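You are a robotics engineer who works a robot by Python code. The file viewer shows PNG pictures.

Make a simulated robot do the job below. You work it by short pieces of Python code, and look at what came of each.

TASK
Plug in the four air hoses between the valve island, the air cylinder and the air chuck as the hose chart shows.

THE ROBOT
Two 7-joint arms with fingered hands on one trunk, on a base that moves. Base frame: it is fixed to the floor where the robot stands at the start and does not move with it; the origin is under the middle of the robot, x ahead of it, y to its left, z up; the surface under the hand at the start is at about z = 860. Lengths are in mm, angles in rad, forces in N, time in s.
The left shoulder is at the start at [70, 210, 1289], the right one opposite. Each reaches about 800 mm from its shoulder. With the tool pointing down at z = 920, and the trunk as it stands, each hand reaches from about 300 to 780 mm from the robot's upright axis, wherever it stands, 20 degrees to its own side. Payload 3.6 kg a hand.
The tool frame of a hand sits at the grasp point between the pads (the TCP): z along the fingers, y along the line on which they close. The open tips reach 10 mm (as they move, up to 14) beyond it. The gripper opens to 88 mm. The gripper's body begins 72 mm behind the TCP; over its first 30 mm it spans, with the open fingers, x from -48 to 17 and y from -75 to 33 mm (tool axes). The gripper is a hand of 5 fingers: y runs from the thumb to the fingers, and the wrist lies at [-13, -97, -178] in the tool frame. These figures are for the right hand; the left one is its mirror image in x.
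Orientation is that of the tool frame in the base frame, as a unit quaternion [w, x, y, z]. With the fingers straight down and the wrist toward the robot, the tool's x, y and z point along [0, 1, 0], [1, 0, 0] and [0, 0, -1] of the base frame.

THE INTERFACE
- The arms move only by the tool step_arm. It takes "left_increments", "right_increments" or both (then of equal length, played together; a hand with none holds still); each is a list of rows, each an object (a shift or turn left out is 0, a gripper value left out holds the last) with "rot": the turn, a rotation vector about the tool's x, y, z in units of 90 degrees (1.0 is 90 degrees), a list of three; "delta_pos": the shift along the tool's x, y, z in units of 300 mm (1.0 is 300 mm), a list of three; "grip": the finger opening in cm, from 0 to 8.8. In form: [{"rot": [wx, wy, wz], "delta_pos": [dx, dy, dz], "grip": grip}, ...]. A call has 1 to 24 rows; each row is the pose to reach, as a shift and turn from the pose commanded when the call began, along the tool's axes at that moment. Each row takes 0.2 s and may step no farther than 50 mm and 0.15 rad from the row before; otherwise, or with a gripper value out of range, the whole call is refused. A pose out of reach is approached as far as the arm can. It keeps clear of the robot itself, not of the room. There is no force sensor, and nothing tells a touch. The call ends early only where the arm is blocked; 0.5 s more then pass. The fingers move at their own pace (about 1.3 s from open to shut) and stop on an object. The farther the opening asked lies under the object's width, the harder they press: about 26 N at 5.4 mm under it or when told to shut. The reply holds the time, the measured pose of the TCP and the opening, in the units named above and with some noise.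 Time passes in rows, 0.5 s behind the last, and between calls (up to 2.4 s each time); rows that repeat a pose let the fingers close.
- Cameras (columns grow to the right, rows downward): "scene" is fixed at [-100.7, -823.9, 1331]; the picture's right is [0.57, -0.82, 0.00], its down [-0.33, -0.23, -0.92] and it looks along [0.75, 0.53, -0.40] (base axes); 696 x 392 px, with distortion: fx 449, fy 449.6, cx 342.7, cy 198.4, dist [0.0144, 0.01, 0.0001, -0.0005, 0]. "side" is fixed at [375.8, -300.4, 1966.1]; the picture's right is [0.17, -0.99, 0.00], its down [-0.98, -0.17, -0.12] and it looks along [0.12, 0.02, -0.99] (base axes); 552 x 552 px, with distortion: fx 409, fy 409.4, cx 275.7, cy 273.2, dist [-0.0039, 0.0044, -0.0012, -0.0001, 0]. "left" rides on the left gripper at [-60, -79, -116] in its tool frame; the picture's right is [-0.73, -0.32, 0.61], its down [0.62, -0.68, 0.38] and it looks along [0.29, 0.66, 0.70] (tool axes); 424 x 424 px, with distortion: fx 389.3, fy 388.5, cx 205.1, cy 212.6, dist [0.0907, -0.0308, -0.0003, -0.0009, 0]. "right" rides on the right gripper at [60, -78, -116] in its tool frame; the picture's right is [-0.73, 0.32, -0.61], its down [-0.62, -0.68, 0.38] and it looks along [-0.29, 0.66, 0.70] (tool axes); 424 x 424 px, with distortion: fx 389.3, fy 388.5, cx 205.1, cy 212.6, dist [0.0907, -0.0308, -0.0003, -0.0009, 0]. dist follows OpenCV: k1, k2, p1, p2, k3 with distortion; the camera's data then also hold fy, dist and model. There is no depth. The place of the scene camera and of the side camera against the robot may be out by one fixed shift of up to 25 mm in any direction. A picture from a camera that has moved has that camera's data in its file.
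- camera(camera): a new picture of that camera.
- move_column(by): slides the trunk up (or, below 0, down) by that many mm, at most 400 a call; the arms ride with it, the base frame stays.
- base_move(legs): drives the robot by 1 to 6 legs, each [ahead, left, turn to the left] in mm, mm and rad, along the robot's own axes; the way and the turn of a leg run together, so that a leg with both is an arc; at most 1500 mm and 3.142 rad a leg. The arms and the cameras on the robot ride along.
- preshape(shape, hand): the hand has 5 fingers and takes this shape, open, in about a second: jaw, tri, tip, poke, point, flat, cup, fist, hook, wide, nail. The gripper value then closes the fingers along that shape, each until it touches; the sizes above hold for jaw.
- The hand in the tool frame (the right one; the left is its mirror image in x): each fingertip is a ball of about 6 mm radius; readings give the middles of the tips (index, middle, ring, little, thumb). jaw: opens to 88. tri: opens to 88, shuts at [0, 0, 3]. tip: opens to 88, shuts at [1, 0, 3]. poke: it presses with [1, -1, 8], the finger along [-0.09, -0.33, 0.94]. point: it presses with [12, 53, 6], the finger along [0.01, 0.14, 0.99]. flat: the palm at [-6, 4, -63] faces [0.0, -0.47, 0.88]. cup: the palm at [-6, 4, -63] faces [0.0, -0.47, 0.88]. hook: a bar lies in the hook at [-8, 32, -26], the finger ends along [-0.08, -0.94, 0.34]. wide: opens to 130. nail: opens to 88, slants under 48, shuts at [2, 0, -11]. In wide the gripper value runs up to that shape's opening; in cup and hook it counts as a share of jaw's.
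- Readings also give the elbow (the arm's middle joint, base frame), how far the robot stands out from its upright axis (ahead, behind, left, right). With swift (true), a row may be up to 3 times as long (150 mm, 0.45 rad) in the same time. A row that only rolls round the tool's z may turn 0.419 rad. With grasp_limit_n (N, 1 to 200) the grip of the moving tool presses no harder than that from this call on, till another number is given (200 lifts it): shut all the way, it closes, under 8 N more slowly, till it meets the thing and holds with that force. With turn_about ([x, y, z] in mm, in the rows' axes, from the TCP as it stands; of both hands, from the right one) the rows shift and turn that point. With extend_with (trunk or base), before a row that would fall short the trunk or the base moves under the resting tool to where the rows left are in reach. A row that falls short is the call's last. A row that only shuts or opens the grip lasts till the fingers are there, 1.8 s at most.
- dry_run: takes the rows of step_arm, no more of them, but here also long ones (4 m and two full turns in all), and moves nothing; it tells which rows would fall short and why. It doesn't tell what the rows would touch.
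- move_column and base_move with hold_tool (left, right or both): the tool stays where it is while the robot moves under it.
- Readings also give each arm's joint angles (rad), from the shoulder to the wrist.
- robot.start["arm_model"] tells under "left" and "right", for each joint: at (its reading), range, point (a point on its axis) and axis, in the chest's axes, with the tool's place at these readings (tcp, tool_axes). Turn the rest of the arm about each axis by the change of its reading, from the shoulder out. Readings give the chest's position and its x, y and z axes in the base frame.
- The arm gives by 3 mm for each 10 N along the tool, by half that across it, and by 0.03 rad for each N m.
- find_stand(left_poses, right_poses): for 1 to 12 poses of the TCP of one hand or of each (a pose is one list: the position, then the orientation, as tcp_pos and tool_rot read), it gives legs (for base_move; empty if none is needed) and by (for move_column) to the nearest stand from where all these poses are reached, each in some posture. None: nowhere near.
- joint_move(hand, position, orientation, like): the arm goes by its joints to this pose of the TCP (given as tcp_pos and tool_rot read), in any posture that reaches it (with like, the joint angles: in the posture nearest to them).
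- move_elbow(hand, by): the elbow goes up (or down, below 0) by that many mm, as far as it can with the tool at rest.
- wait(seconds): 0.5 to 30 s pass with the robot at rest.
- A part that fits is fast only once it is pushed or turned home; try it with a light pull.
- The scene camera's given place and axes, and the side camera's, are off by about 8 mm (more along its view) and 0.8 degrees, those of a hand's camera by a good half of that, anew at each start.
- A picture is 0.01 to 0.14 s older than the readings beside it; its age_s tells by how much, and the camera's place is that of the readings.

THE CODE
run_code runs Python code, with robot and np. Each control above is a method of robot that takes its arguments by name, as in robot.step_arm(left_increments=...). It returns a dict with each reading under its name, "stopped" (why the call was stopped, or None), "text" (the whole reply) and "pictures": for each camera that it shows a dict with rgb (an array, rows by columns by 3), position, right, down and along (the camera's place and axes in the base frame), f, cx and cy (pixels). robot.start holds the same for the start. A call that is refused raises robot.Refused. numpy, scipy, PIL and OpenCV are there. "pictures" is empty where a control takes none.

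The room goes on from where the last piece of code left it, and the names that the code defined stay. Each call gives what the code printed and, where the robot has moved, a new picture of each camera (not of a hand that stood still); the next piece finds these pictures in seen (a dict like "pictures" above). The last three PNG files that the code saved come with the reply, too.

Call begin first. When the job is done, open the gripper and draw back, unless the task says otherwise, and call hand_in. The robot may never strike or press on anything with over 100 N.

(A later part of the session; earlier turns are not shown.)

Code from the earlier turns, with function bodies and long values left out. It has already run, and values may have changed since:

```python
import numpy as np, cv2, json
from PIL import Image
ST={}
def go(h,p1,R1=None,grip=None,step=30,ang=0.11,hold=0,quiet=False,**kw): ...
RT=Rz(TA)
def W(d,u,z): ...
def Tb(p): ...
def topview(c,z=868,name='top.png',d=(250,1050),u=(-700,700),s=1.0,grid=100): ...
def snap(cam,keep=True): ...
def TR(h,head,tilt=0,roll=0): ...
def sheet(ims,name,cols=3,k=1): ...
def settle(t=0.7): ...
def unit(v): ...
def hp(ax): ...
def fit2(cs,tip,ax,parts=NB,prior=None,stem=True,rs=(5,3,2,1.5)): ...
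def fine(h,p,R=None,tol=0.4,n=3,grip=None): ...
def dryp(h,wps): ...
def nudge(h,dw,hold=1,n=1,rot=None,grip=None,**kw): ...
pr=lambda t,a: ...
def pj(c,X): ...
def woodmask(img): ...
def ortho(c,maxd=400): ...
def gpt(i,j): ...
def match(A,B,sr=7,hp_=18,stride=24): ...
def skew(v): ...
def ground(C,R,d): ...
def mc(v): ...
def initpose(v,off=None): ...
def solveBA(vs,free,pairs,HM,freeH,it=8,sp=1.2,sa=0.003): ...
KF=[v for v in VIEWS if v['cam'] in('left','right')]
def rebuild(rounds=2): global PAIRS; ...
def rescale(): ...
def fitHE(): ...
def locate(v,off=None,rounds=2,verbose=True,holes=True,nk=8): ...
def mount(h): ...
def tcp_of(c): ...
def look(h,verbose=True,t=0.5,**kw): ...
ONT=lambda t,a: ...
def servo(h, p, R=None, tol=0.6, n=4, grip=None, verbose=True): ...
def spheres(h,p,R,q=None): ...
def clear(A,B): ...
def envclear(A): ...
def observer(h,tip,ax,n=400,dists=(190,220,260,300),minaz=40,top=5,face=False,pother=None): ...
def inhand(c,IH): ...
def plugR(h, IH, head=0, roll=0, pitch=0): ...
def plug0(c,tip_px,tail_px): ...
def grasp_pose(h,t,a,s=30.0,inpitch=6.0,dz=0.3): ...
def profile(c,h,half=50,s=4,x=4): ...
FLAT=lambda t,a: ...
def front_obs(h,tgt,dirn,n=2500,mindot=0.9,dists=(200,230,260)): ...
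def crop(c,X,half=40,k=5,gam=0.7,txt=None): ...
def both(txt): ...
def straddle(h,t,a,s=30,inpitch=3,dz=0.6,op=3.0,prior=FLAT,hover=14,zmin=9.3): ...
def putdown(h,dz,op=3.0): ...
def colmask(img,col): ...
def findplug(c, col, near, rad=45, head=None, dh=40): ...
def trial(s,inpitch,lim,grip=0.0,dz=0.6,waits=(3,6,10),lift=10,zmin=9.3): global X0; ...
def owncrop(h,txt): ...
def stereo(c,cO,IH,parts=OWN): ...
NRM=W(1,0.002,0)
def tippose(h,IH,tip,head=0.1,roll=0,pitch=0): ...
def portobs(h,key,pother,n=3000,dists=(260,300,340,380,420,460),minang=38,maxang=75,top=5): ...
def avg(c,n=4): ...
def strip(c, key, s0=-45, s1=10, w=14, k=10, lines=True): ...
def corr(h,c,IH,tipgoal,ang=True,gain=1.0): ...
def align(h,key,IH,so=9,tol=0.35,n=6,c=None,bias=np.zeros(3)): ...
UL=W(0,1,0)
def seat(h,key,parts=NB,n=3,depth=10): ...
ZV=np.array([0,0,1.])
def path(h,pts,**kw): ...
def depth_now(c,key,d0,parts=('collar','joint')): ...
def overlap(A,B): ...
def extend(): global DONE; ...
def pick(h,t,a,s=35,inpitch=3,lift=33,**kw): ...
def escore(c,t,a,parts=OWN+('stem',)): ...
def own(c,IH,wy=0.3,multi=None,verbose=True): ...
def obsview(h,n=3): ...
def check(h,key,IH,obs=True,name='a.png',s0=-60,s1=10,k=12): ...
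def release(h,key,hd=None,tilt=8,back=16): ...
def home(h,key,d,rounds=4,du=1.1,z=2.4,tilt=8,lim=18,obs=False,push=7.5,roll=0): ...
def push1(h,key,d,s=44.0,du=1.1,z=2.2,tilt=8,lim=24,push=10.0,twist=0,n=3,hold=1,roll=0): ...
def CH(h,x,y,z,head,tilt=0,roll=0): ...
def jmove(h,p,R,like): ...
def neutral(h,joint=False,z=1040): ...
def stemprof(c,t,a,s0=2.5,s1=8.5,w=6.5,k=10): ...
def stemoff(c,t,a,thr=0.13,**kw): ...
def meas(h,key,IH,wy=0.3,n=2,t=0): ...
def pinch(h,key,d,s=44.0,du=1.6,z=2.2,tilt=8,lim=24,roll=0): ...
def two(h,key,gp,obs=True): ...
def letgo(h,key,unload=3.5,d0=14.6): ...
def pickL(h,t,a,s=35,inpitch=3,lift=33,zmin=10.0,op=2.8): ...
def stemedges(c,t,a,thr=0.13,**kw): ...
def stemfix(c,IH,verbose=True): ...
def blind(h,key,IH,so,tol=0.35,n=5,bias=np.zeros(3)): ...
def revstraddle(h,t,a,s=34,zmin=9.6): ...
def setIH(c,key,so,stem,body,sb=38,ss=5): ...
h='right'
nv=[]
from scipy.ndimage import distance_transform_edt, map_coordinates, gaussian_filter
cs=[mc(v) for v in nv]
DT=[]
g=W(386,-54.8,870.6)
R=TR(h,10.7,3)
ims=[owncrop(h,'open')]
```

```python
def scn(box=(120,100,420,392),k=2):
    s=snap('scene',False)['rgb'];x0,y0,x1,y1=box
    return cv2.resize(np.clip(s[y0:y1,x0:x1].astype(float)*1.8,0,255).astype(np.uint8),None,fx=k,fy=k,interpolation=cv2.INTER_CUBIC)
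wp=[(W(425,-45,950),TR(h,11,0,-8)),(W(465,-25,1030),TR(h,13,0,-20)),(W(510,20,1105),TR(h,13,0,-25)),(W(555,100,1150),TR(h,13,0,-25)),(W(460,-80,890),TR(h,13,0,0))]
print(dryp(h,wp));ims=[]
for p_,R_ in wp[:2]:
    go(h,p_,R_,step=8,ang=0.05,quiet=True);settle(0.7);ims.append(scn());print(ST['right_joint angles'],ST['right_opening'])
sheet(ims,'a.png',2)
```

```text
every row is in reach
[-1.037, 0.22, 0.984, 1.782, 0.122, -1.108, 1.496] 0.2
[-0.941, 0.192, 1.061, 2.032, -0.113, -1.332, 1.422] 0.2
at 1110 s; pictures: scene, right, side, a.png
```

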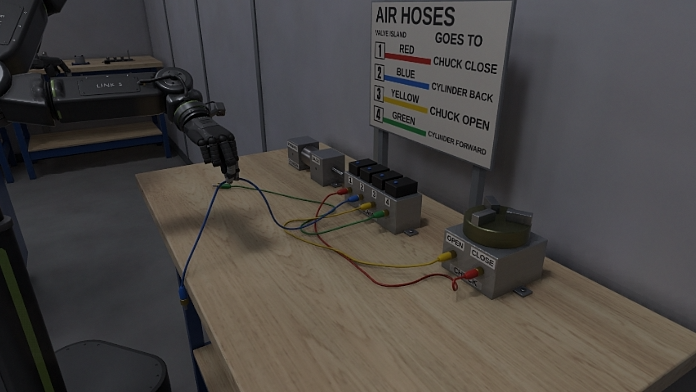

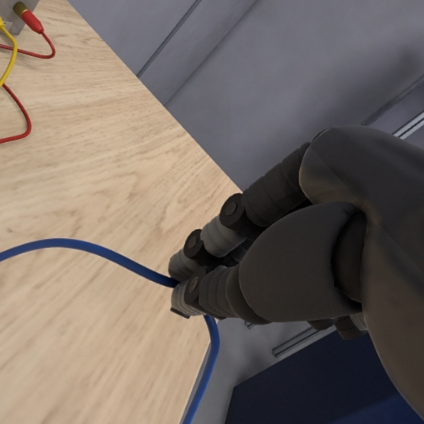

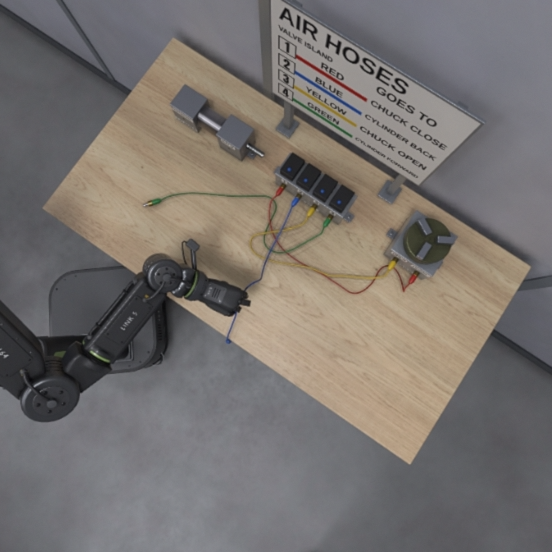

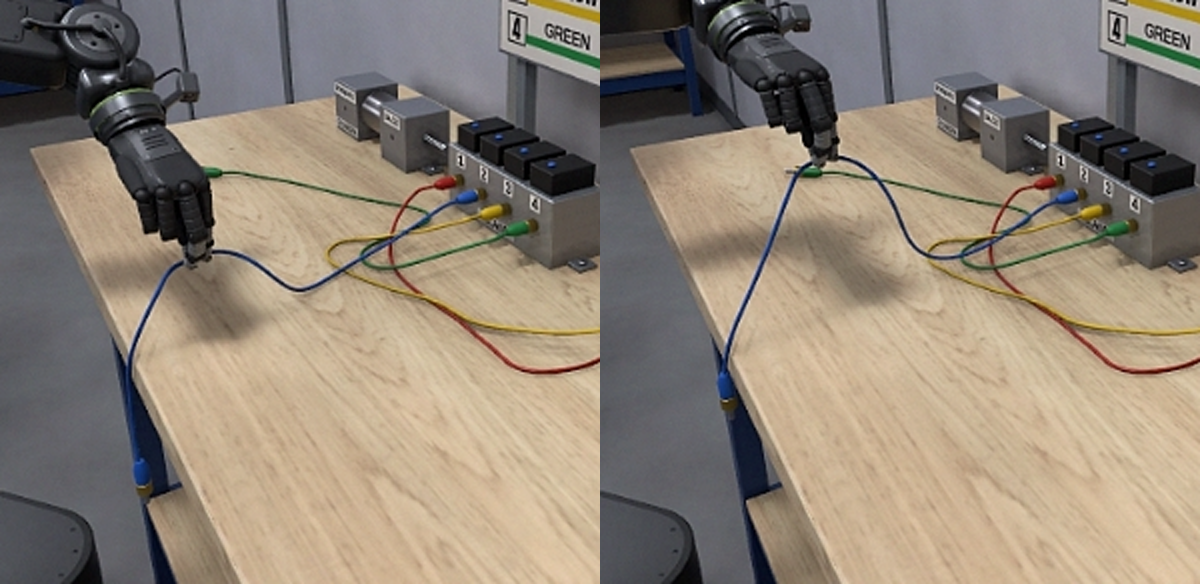

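```python
ims=[]
for p_,R_ in [(W(478,-15,1075),TR(h,13,0,-24)),(W(505,10,1105),TR(h,13,0,-25)),(W(555,70,1115),TR(h,13,0,-25))]:
    go(h,p_,R_,step=5,ang=0.05,quiet=True);settle(0.7);ims.append(scn((120,60,420,330)));print(ST['right_joint angles'],ST['right_opening'])
sheet(ims,'a.png',3)
```

```text
[-0.737, 0.14, 1.206, 2.135, -0.216, -1.408, 1.155] 0.2
[-0.29, 0.098, 1.346, 2.192, -0.422, -1.414, 0.719] 0.2
[0.283, 0.0, 1.37, 2.199, -0.782, -1.22, 0.384] 0.2
at 1122 s; pictures: scene, right, side, a.png
```

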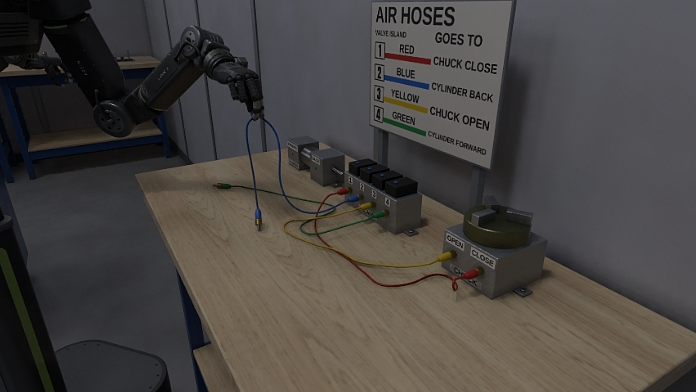

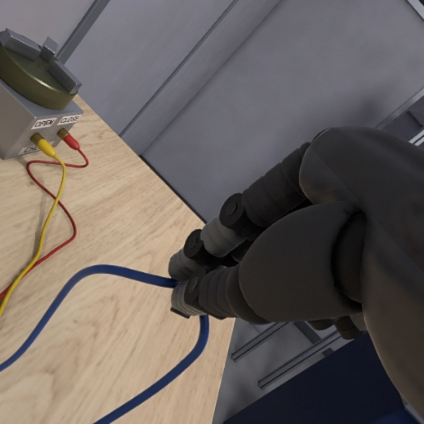

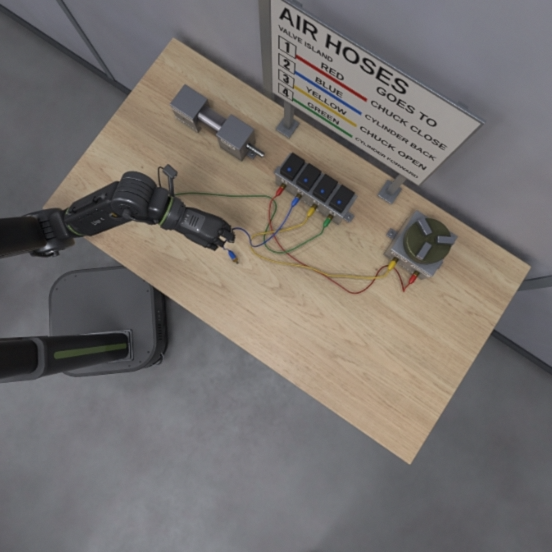

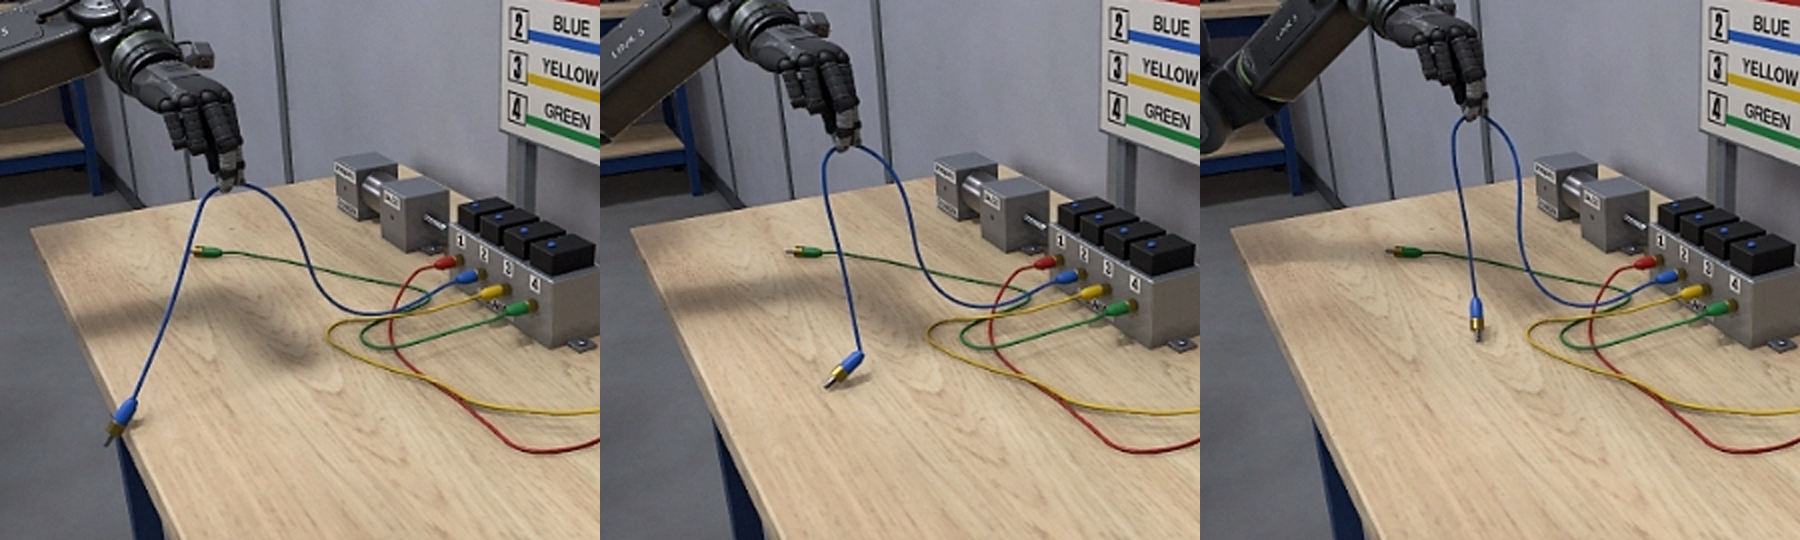

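```python
wp=[(W(585,150,1126),TR(h,13,0,-25)),(W(572,108,1108),TR(h,10,0,-25)),(W(555,65,1072),TR(h,6,0,-22)),(W(530,5,1010),TR(h,0,0,-15)),(W(495,-40,940),TR(h,-5,0,-6)),(W(470,-50,882),TR(h,-8,0,0))]
print(dryp(h,wp));ims=[]
for i,(p_,R_) in enumerate(wp[:4]):
    go(h,p_,R_,step=6,ang=0.05,quiet=True)
    if i==0:settle(3.0)
    if i!=1:ims.append(scn((120,60,420,330)))
print(ST['right_joint angles'],ST['right_opening'])
sheet(ims,'a.png',3)
```

```text
every row is in reach
right at [ 592.4 -107.6 1128.3] err [-2.13 -1.5   2.3 ] [-0.08  0.04 -0.03] open 0.2 q [ 0.24 -0.04  1.06  2.24 -0.99 -1.42  0.57]
right at [ 533.7 -167.9 1074.4] err [1.72 3.11 2.4 ] [-0.01 -0.31  0.04] open 0.2 q [ 0.32 -0.01  1.39  2.08 -0.9  -1.21  0.55]
[0.264, 0.119, 1.581, 1.826, -0.784, -1.159, 0.606] 0.2
at 1138 s; pictures: scene, right, side, a.png
```

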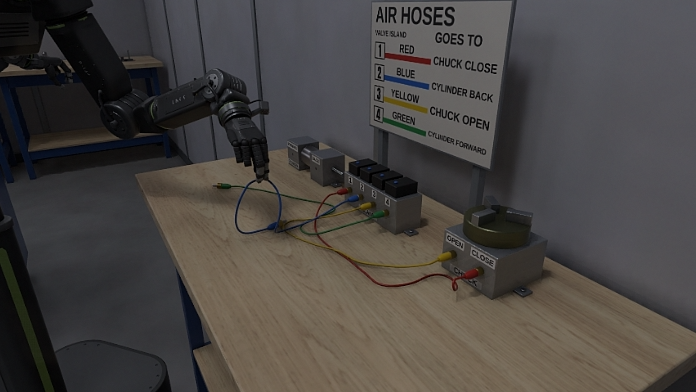

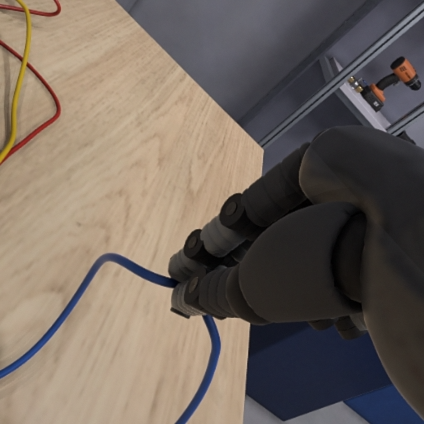

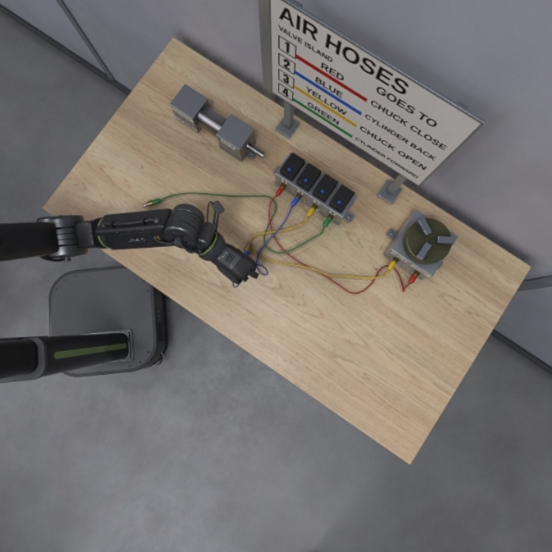

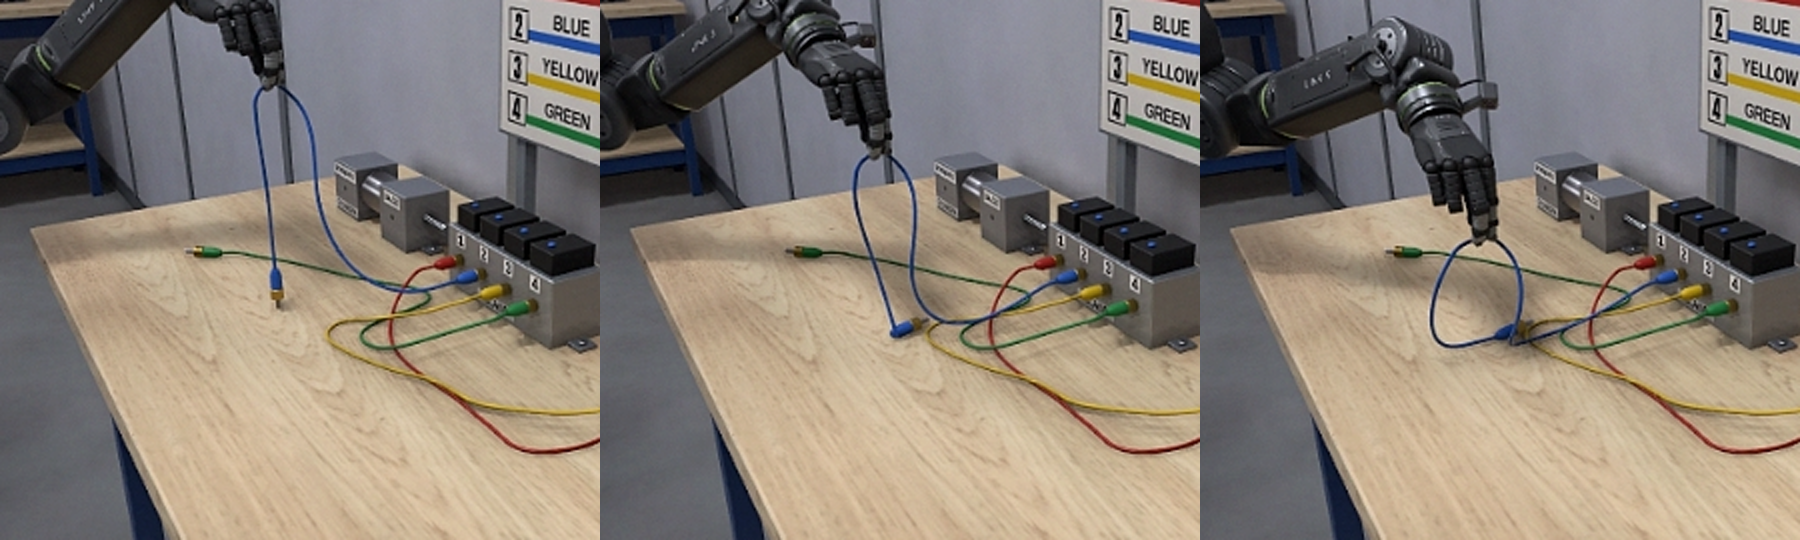

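```python
wp=[(W(500,-70,975),TR(h,0,0,-10)),(W(475,-115,925),TR(h,-5,0,-4)),(W(465,-135,885),TR(h,-8,0,0))]
print(dryp(h,wp));ims=[]
for i,(p_,R_) in enumerate(wp):
    go(h,p_,R_,step=6,ang=0.05,quiet=True);ims.append(scn((120,60,420,330)))
print(ST['right_joint angles'],ST['right_opening'])
sheet(ims,'a.png',3)
Image.fromarray(topview(snap('side',False),z=865,name=None,d=(330,850),u=(-300,450),s=1.4)).save('t3.png')
```

```text
every row is in reach
[-0.021, 0.513, 1.939, 0.995, -0.538, -0.942, 0.668] 0.2
at 1147 s; pictures: scene, right, side, a.png, t3.png
```

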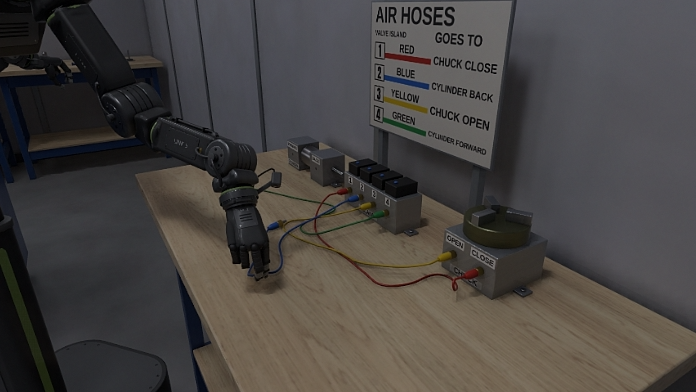

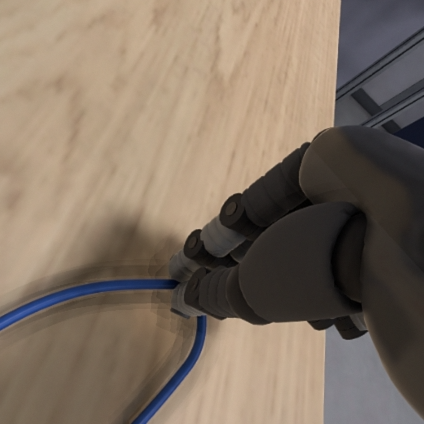

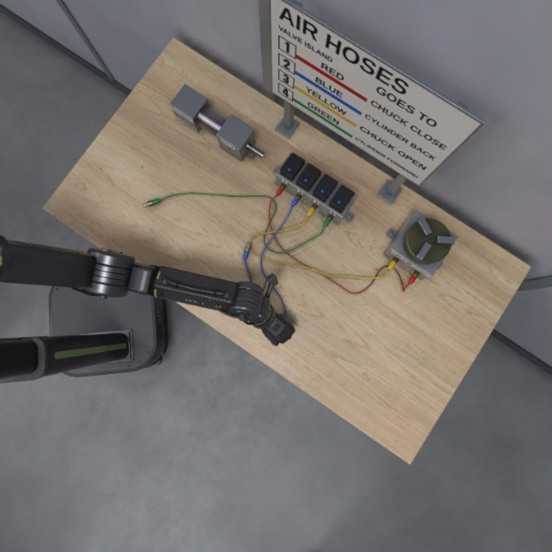

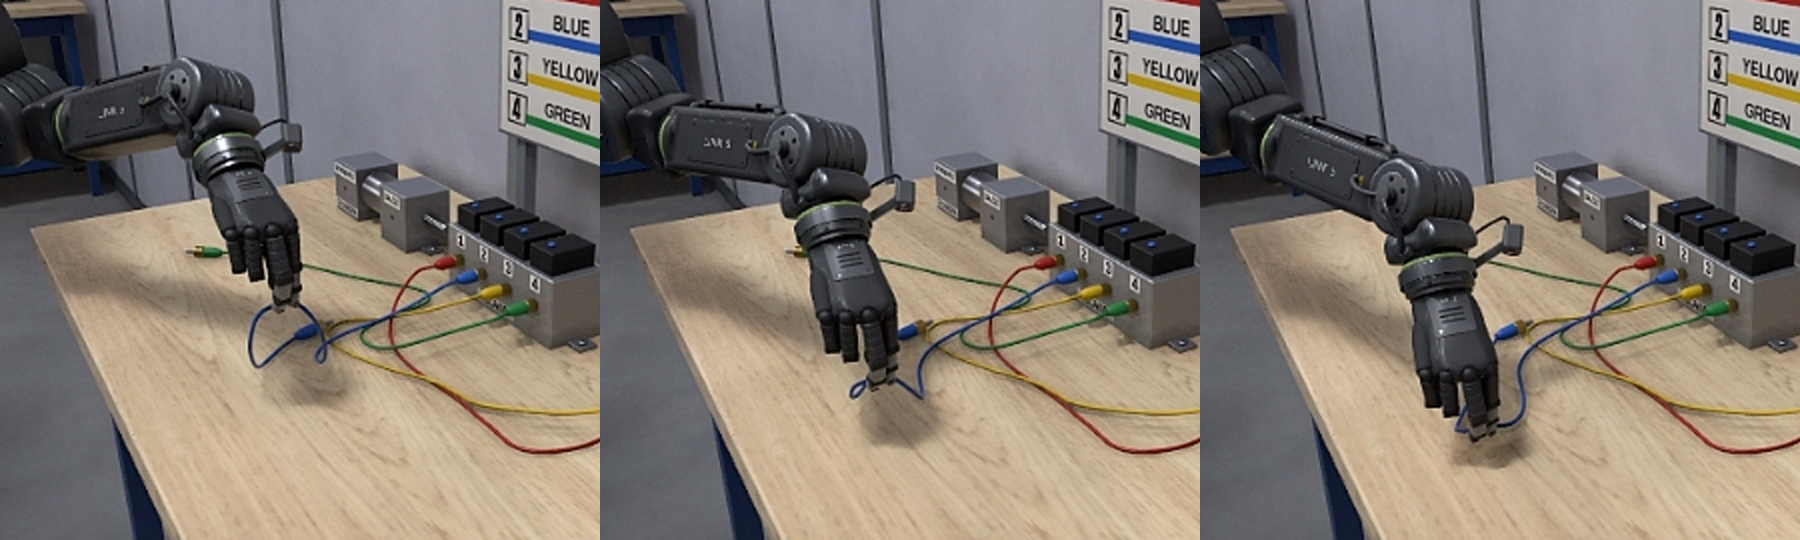

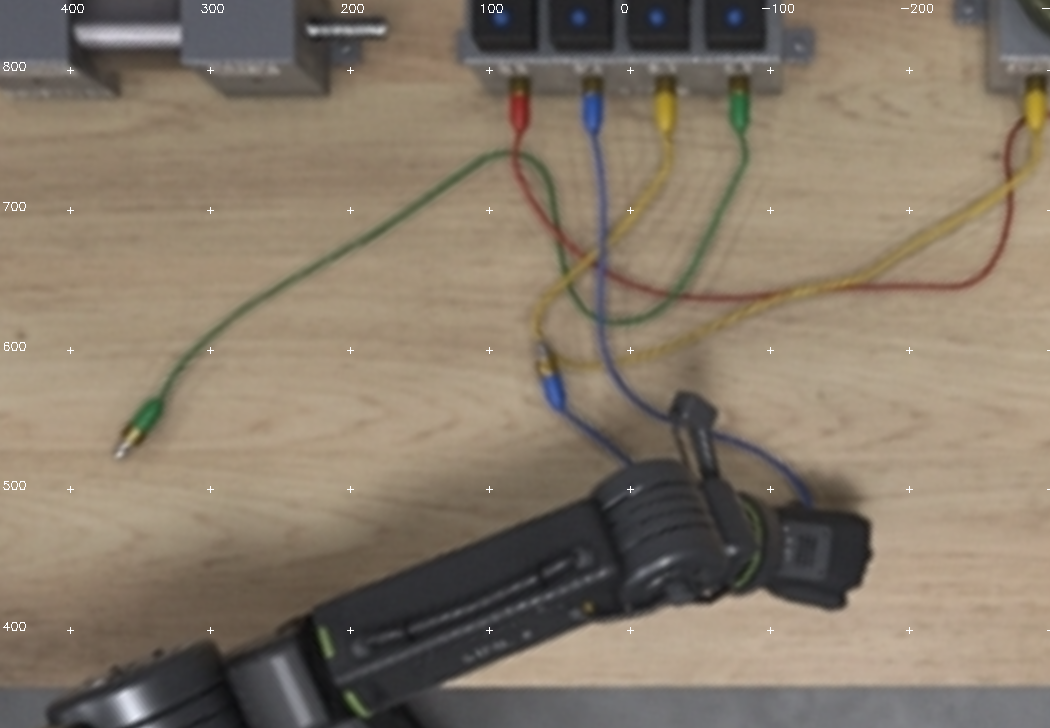

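```python
p_,R_=W(445,-162,882),TR(h,22,0,0);print(dryp(h,[(p_,R_)]))
go(h,p_,R_,step=5,ang=0.05,quiet=True)
t1=topview(snap('side',False),z=865,name=None,d=(330,850),u=(-300,250),s=1.4)
go(h,W(470,-125,876),TR(h,0,0,0),step=6,ang=0.05,quiet=True)
nudge(h,[0,0,0],grip=2.8,hold=2,grasp_limit_n=200);nudge(h,ZV*50,n=4);settle(1.0)
p_,R_=W(520,10,945),TR(h,35,2);print(dryp(h,[(p_,R_)]));go(h,p_,R_)
t2=topview(snap('side',False),z=865,name=None,d=(330,850),u=(-300,250),s=1.4)
v,c=look(h);KF.append(v);sheet([t1,t2],'t3.png',2)
```

```text
every row is in reach
every row is in reach
right at [ 479.2 -205.8  947. ] err [1.87 0.74 2.  ] [-0.03 -0.42  0.05] open 27.5 q [ 0.01  0.12  1.7   1.74  0.04 -1.22 -0.04]
loc n 372 e 0.53 holes [] 0.00 dC [1.88 1.73 0.54] dR [-0.09  0.01 -0.02]
at 1158 s; pictures: scene, right, side, t3.png
```

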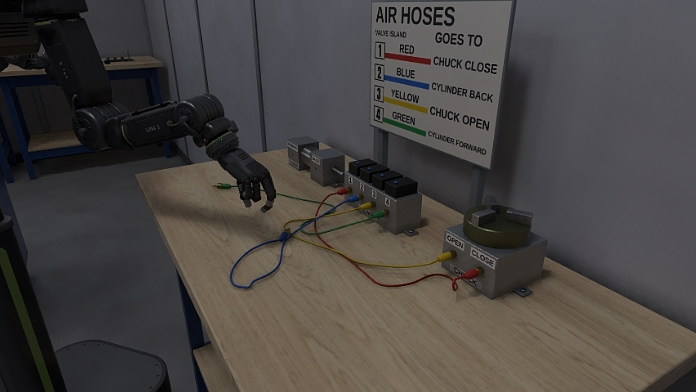

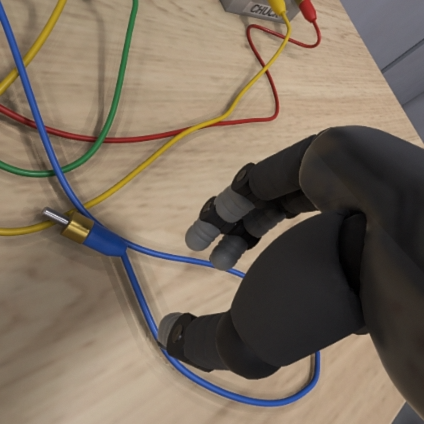

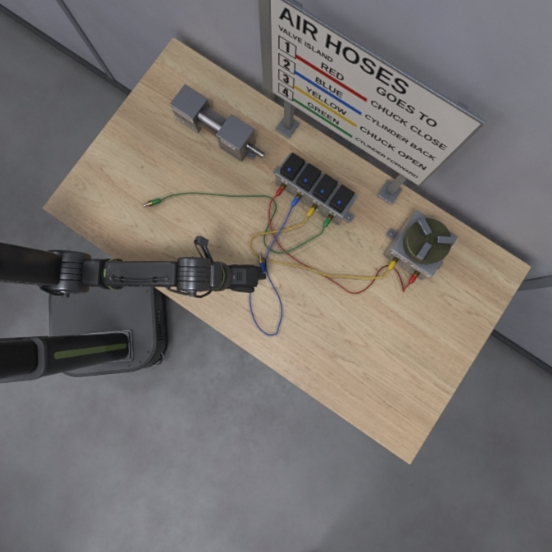

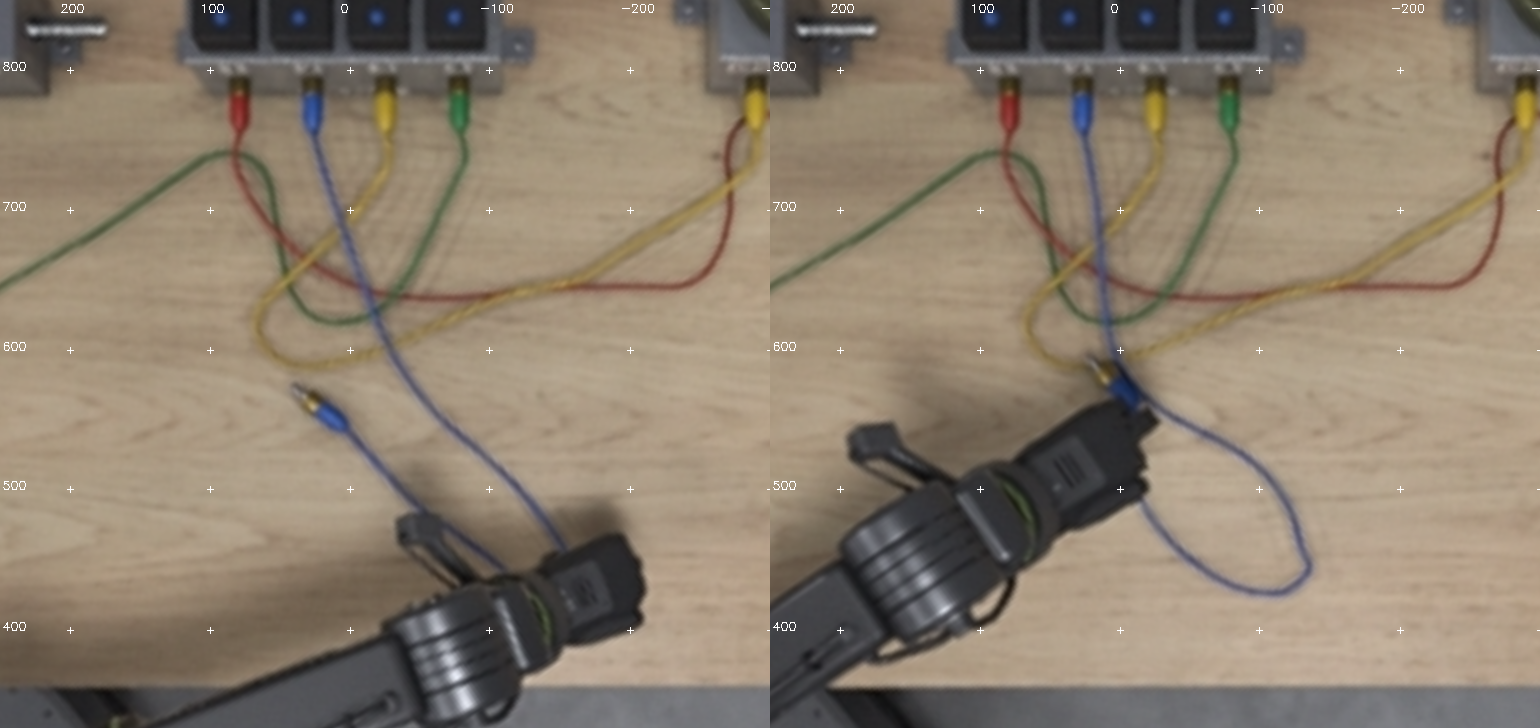

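```python
t,a=plug0(c,(45,211),(127,249));Bn=fit2([c],t,a,prior=FLAT,stem=False);print(Tb(Bn[0]),hp(Bn[1]),Bn[2])
ctr=Bn[0]-Bn[1]*35
def viewpose(h,X,R,dist=150,px=(110,215)):
    Rm,tm=mount(h);ray=Rm@unit([(px[0]-205)/389,(px[1]-212)/389,1]);return X-R@(tm+ray*dist),R
nv=[v]
for hd,tl,rl in [(43,0,0),(43,0,32),(-5,0,25)]:
    pp,RR=viewpose(h,ctr,TR(h,hd,tl,rl),dist=195,px=(105,235));r_=dryp(h,[(pp,RR)]);print(Tb(pp),r_)
    if r_.startswith('every') and pp[2]>895:
        go(h,pp,RR,quiet=True);v,c=look(h);KF.append(v);nv.append(v)
sheet([crop(mc(v),ctr,80,3) for v in nv],'a.png',4)
```

```text
[593.74  24.73 867.88] (np.float64(45.3), np.float64(1.0)) 0.12908150069635665
[532.5   -9.75 912.19] every row is in reach
loc n 538 e 0.59 holes [] 0.00 dC [ 0.91 -0.75  0.12] dR [-0.03  0.05 -0.09]
[550.59 -29.15 914.87] every row is in reach
loc n 278 e 0.72 holes [] 0.00 dC [0.34 0.98 1.15] dR [ 0.04 -0.04 -0.16]
[535.66   0.05 915.56] every row is in reach
loc n 464 e 0.59 holes [] 0.00 dC [0.83 0.04 0.78] dR [-0.08 -0.09 -0.04]
at 1164 s; pictures: scene, right, side, a.png
```

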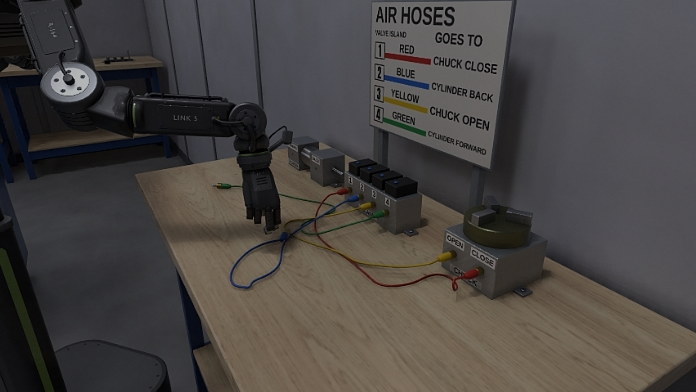

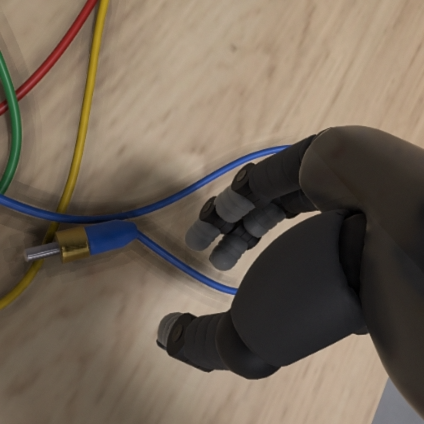

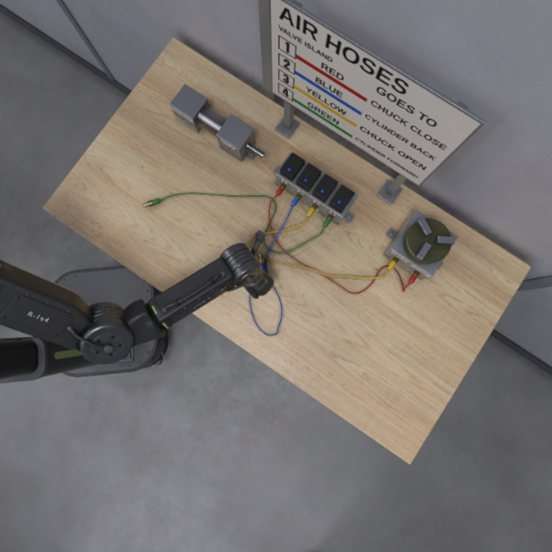

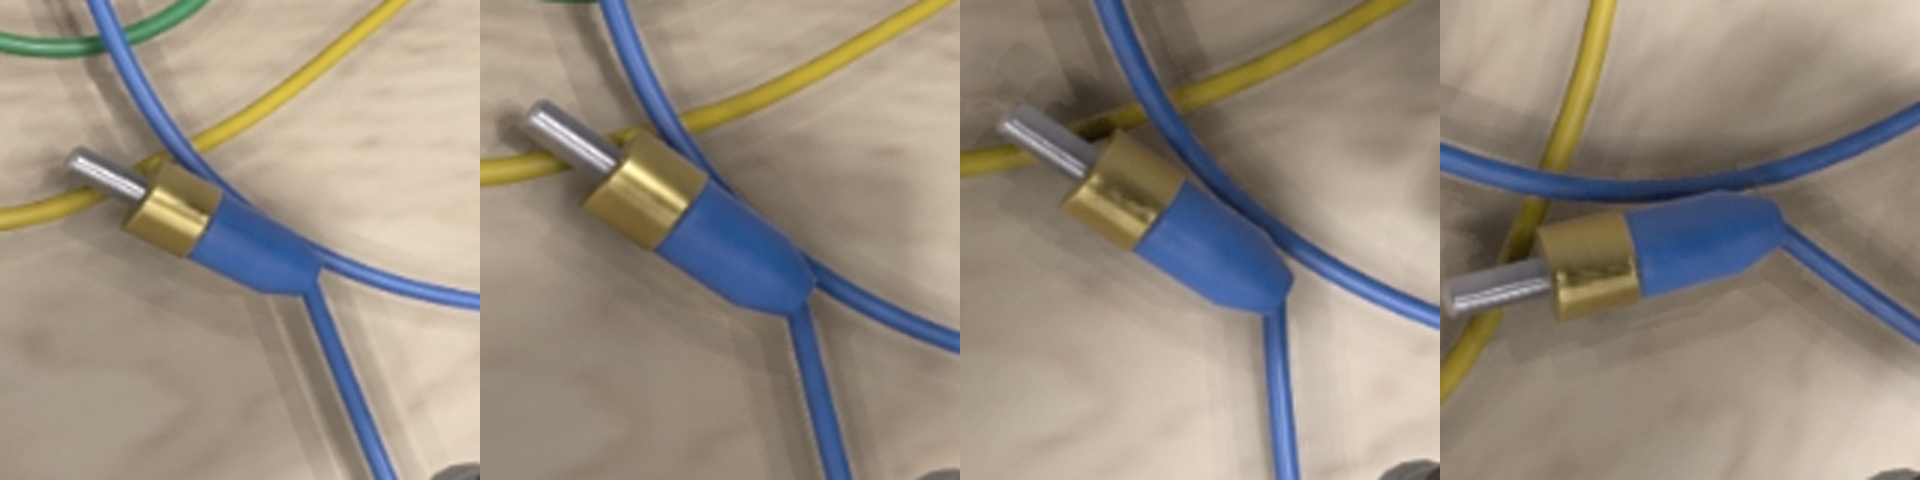

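```python
extend()
def hosepts(vs,dl,ur,zr=(860,895)):
    cs=[mc(v) for v in vs];DT=[]
    for c_ in cs:
        f=c_['rgb'].astype(float);m=(f[...,2]>f[...,0]*1.35+8)&(f[...,2]>60)
        DT.append(gaussian_filter(np.minimum(distance_transform_edt(m),5)-np.minimum(distance_transform_edt(~m),3),0.8))
    for d_ in dl:
        U,Z=np.meshgrid(np.arange(*ur,0.25),np.arange(*zr,0.25));X=np.stack([np.full(U.shape,d_),U,Z],-1)@RT.T;s=0
        for c_,D_ in zip(cs,DT):
            uv,_=pj(c_,X);s=s+map_coordinates(D_,[uv[...,1],uv[...,0]],order=1,cval=0)
        i=np.unravel_index(s.argmax(),s.shape);print(d_,U[i],Z[i],round(s[i],1))
print('tail',Tb(Bn[0]-Bn[1]*49.5))
hosepts(nv,(550,545,540,535,530,520,510),(-25,10))
hosepts(nv,(590,600,610,620),(-10,20))
hosepts(nv,(550,545,540),(-70,-22))
```

```text
11696 0.47 0.059 scale 1.0016 time 16 {'1': [778.11, 72.45, 901.96], '2': [778.18, 22.46, 902.01], '3': [778.24, -27.54, 902.03], '4': [778.46, -77.55, 901.96], 'B': [777.46, 252.31, 901.99], 'C': [778.97, -344.78, 902.02], 'F': [777.33, 402.13, 901.8], 'O': [778.82, -280.75, 902.0]}
tail [558.9  -10.43 867.02]
550 -9.5 867.75 12.3
545 -9.25 868.0 12.8
540 -9.0 867.75 12.9
535 -8.5 868.5 13.0
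530 -8.75 868.0 12.9
520 -8.75 867.75 12.8
510 -9.5 866.5 13.1
590 2.75 866.5 10.1
600 6.5 868.25 13.4
610 8.75 871.25 14.7
620 10.25 873.25 10.8
550 -36.0 862.25 10.9
545 -45.0 862.25 10.7
540 -55.25 862.5 10.6
at 1164 s; pictures: none, as the robot has not moved
```

```python
g=W(530,-8.7,870.4);R=TR(h,0,1)
wp=[(g+ZV*30,R),(g,R),(W(535,0,950),TR(h,5,1)),(W(505,180,950),TR(h,40,1)),(W(490,165,872),TR(h,40,1))]
print(dryp(h,wp))
go(h,g+ZV*35,R,grip=2.0,quiet=True)
v,c=servo(h,g+ZV*16,R,tol=1.0,n=3,verbose=False);v,c=servo(h,g,R,tol=0.8,n=2)
ims=[owncrop(h,'open')]
nudge(h,[0,0,0],grip=0.0,hold=4,grasp_limit_n=8);ims.append(owncrop(h,'closed'))
nudge(h,ZV*25-NRM*10+UL*6,n=5,hold=1);ims.append(owncrop(h,'lifted'));sheet(ims,'a.png',3)
```

```text
every row is in reach
 servo [530.46  -8.53 885.8 ] err [ -0.46  -0.17 -15.4 ] [ 0.06  0.02 -0.37] 610
 servo [529.54  -8.74 871.18] err [ 0.46  0.04 -0.78] [ 0.03 -0.    0.13] 570
 servo [529.51  -8.74 871.19] err [ 0.49  0.04 -0.79] [ 0.03 -0.02  0.14] 570
open 17.9 [[7.2, 15.7, 4.5], [-6.9, 15.5, 4.0], [-0.5, -17.4, 2.8]]
closed 0.0 [[6.6, 2.5, 3.5], [-6.0, 5.3, 5.5], [-0.5, -6.9, 3.8]]
lifted 0.0 [[6.6, 2.5, 3.5], [-6.0, 5.3, 5.5], [-0.5, -6.9, 3.8]]
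at 1175 s; pictures: scene, right, side, a.png
```

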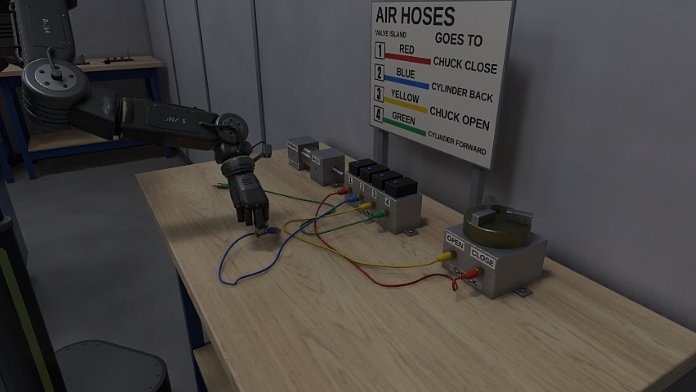

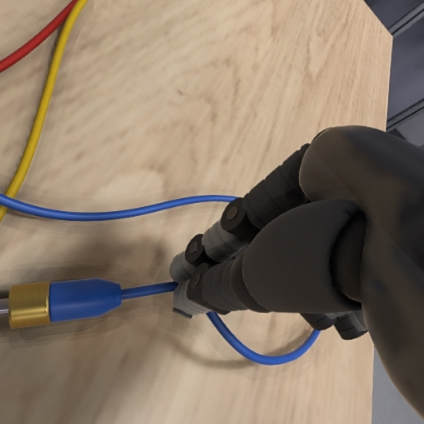

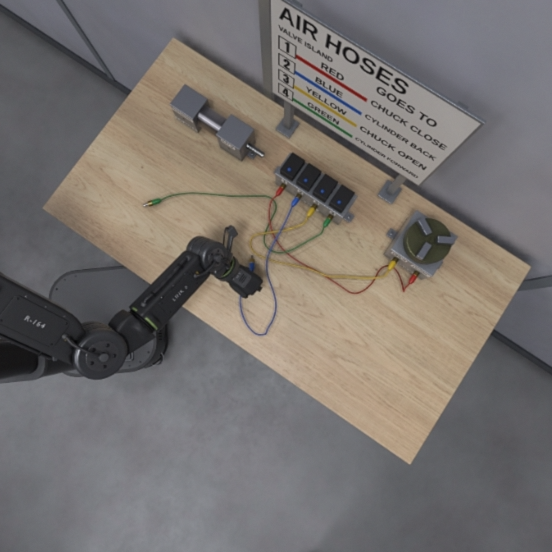

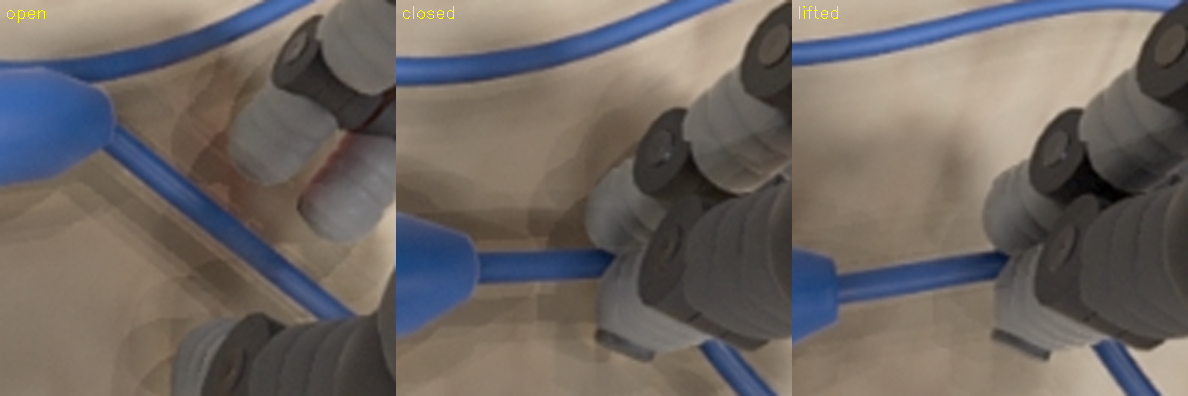

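```python
ims=[]
go(h,W(515,10,940),TR(h,3,1),step=8,quiet=True);ims.append(scn((120,100,420,330)))
go(h,W(500,170,935),TR(h,15,1),step=10,ang=0.05,quiet=True);settle(1.0);ims.append(scn((120,100,420,330)))
go(h,W(480,150,885),TR(h,15,1),step=5,quiet=True)
v,c=look(h);pc=tcp_of(c)[0];nudge(h,ZV*(871.0-pc[2])-NRM*4,n=4);ims.append(scn((120,100,420,330)))
nudge(h,[0,0,0],grip=2.8,hold=2,grasp_limit_n=200);nudge(h,ZV*45,n=4);settle(3.0)
t2=topview(snap('side',False),z=865,name='t3.png',d=(330,850),u=(-300,450),s=1.4)
sheet(ims,'a.png',3)
```

```text
right at [510.9 -96.3 934.6] err [-14.58 -43.65  -0.4 ] [ 0.08 -0.39 -3.24] open 0.0 q [-1.16  0.76  0.55  2.    0.33 -1.41  2.21]
loc n 627 e 0.55 holes [] 0.00 dC [ 2.01  0.97 -0.06] dR [-0.06 -0.01 -0.07]
at 1192 s; pictures: scene, right, side, t3.png, a.png
```

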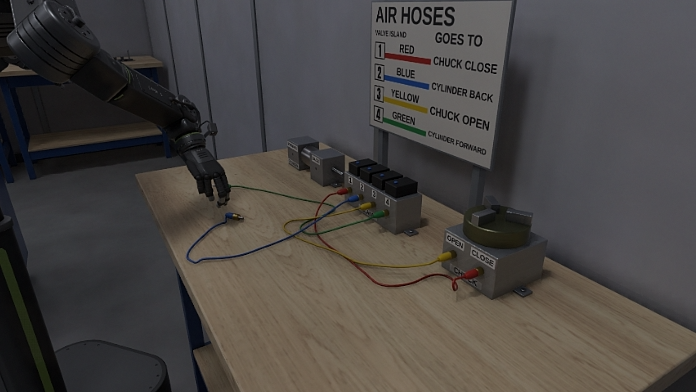

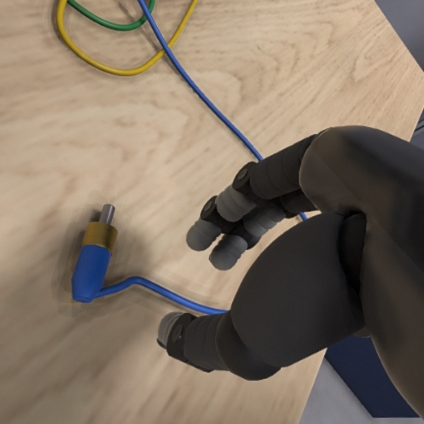

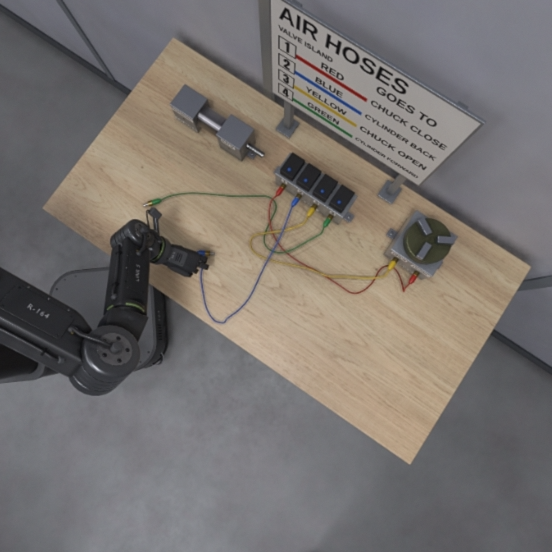

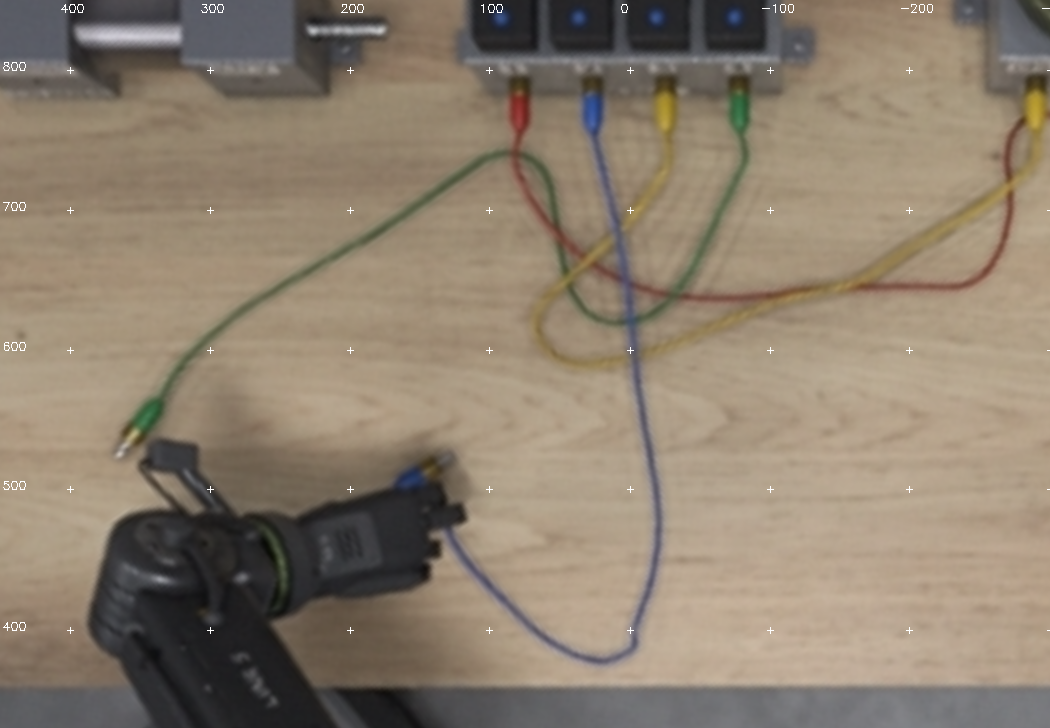

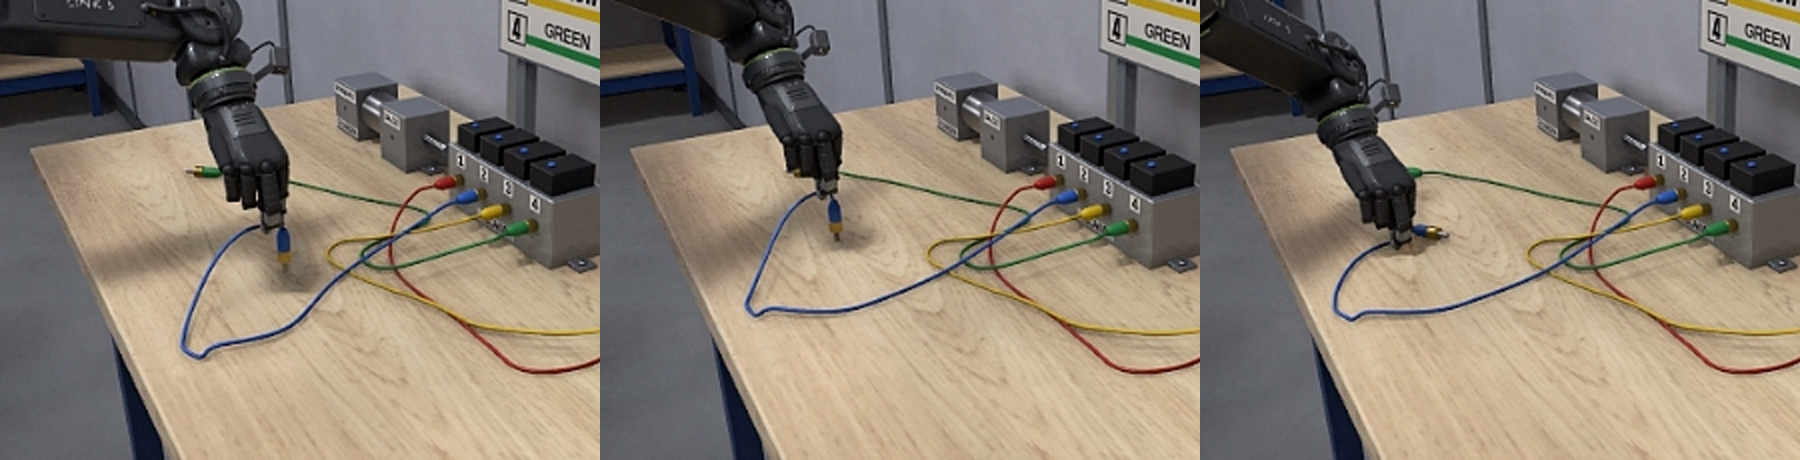

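```python
v,c=look(h);KF.append(v);nv=[v];print(ST['right_joint angles'],Tb(ST['right_elbow']))
t,a=plug0(c,(109,207),(83,298));Bn=fit2([c],t,a,prior=FLAT,stem=False);print(Tb(Bn[0]),hp(Bn[1]),Bn[2],'tail',Tb(Bn[0]-Bn[1]*49.5))
ctr=W(470,135,867)
for hd,tl,rl in [(50,0,0),(55,0,28)]:
    pp,RR=viewpose(h,ctr,TR(h,hd,tl,rl),dist=195,px=(105,235));r_=dryp(h,[(pp,RR)]);print(Tb(pp),r_)
    if r_.startswith('every') and pp[2]>895:
        go(h,pp,RR,quiet=True);v,c=look(h);KF.append(v);nv.append(v)
print(ST['right_joint angles'],Tb(ST['right_elbow']))
sheet([crop(mc(v),ctr,100,2) for v in nv],'a.png',4)
hosepts(nv,(490,485,480,475,470,465,460,450,440),(95,170))
```

```text
loc n 577 e 0.60 holes [] 0.00 dC [ 0.9   1.2  -0.08] dR [-0.2  -0.08 -0.09]
[-1.157, 0.749, 0.41, 2.063, 0.225, -1.412, 2.285] [ 247.88   85.71 1259.7 ]
[525.14 124.72 867.99] (np.float64(-57.8), np.float64(1.2)) 0.09049176299978282 tail [498.74 166.57 866.93]
[434.84 120.99 911.92] every row is in reach
loc n 682 e 0.50 holes [] 0.00 dC [ 2.16  0.82 -0.52] dR [-0.06 -0.17 -0.04]
[455.19 104.68 915.08] every row is in reach
loc n 696 e 0.56 holes [] 0.00 dC [0.69 1.95 0.05] dR [ 0.   -0.06 -0.04]
[-1.087, 0.449, 0.857, 1.78, 0.908, -1.115, 0.695] [ 172.54  111.16 1230.2 ]
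490 146.5 865.25 9.7
485 136.5 863.5 9.7
480 134.5 864.75 9.4
475 132.25 864.75 9.6
470 130.25 865.5 10.0
465 128.0 866.0 10.0
460 125.5 865.75 9.9
450 119.5 865.75 9.9
440 110.25 864.0 8.4
at 1197 s; pictures: scene, right, side, a.png
```

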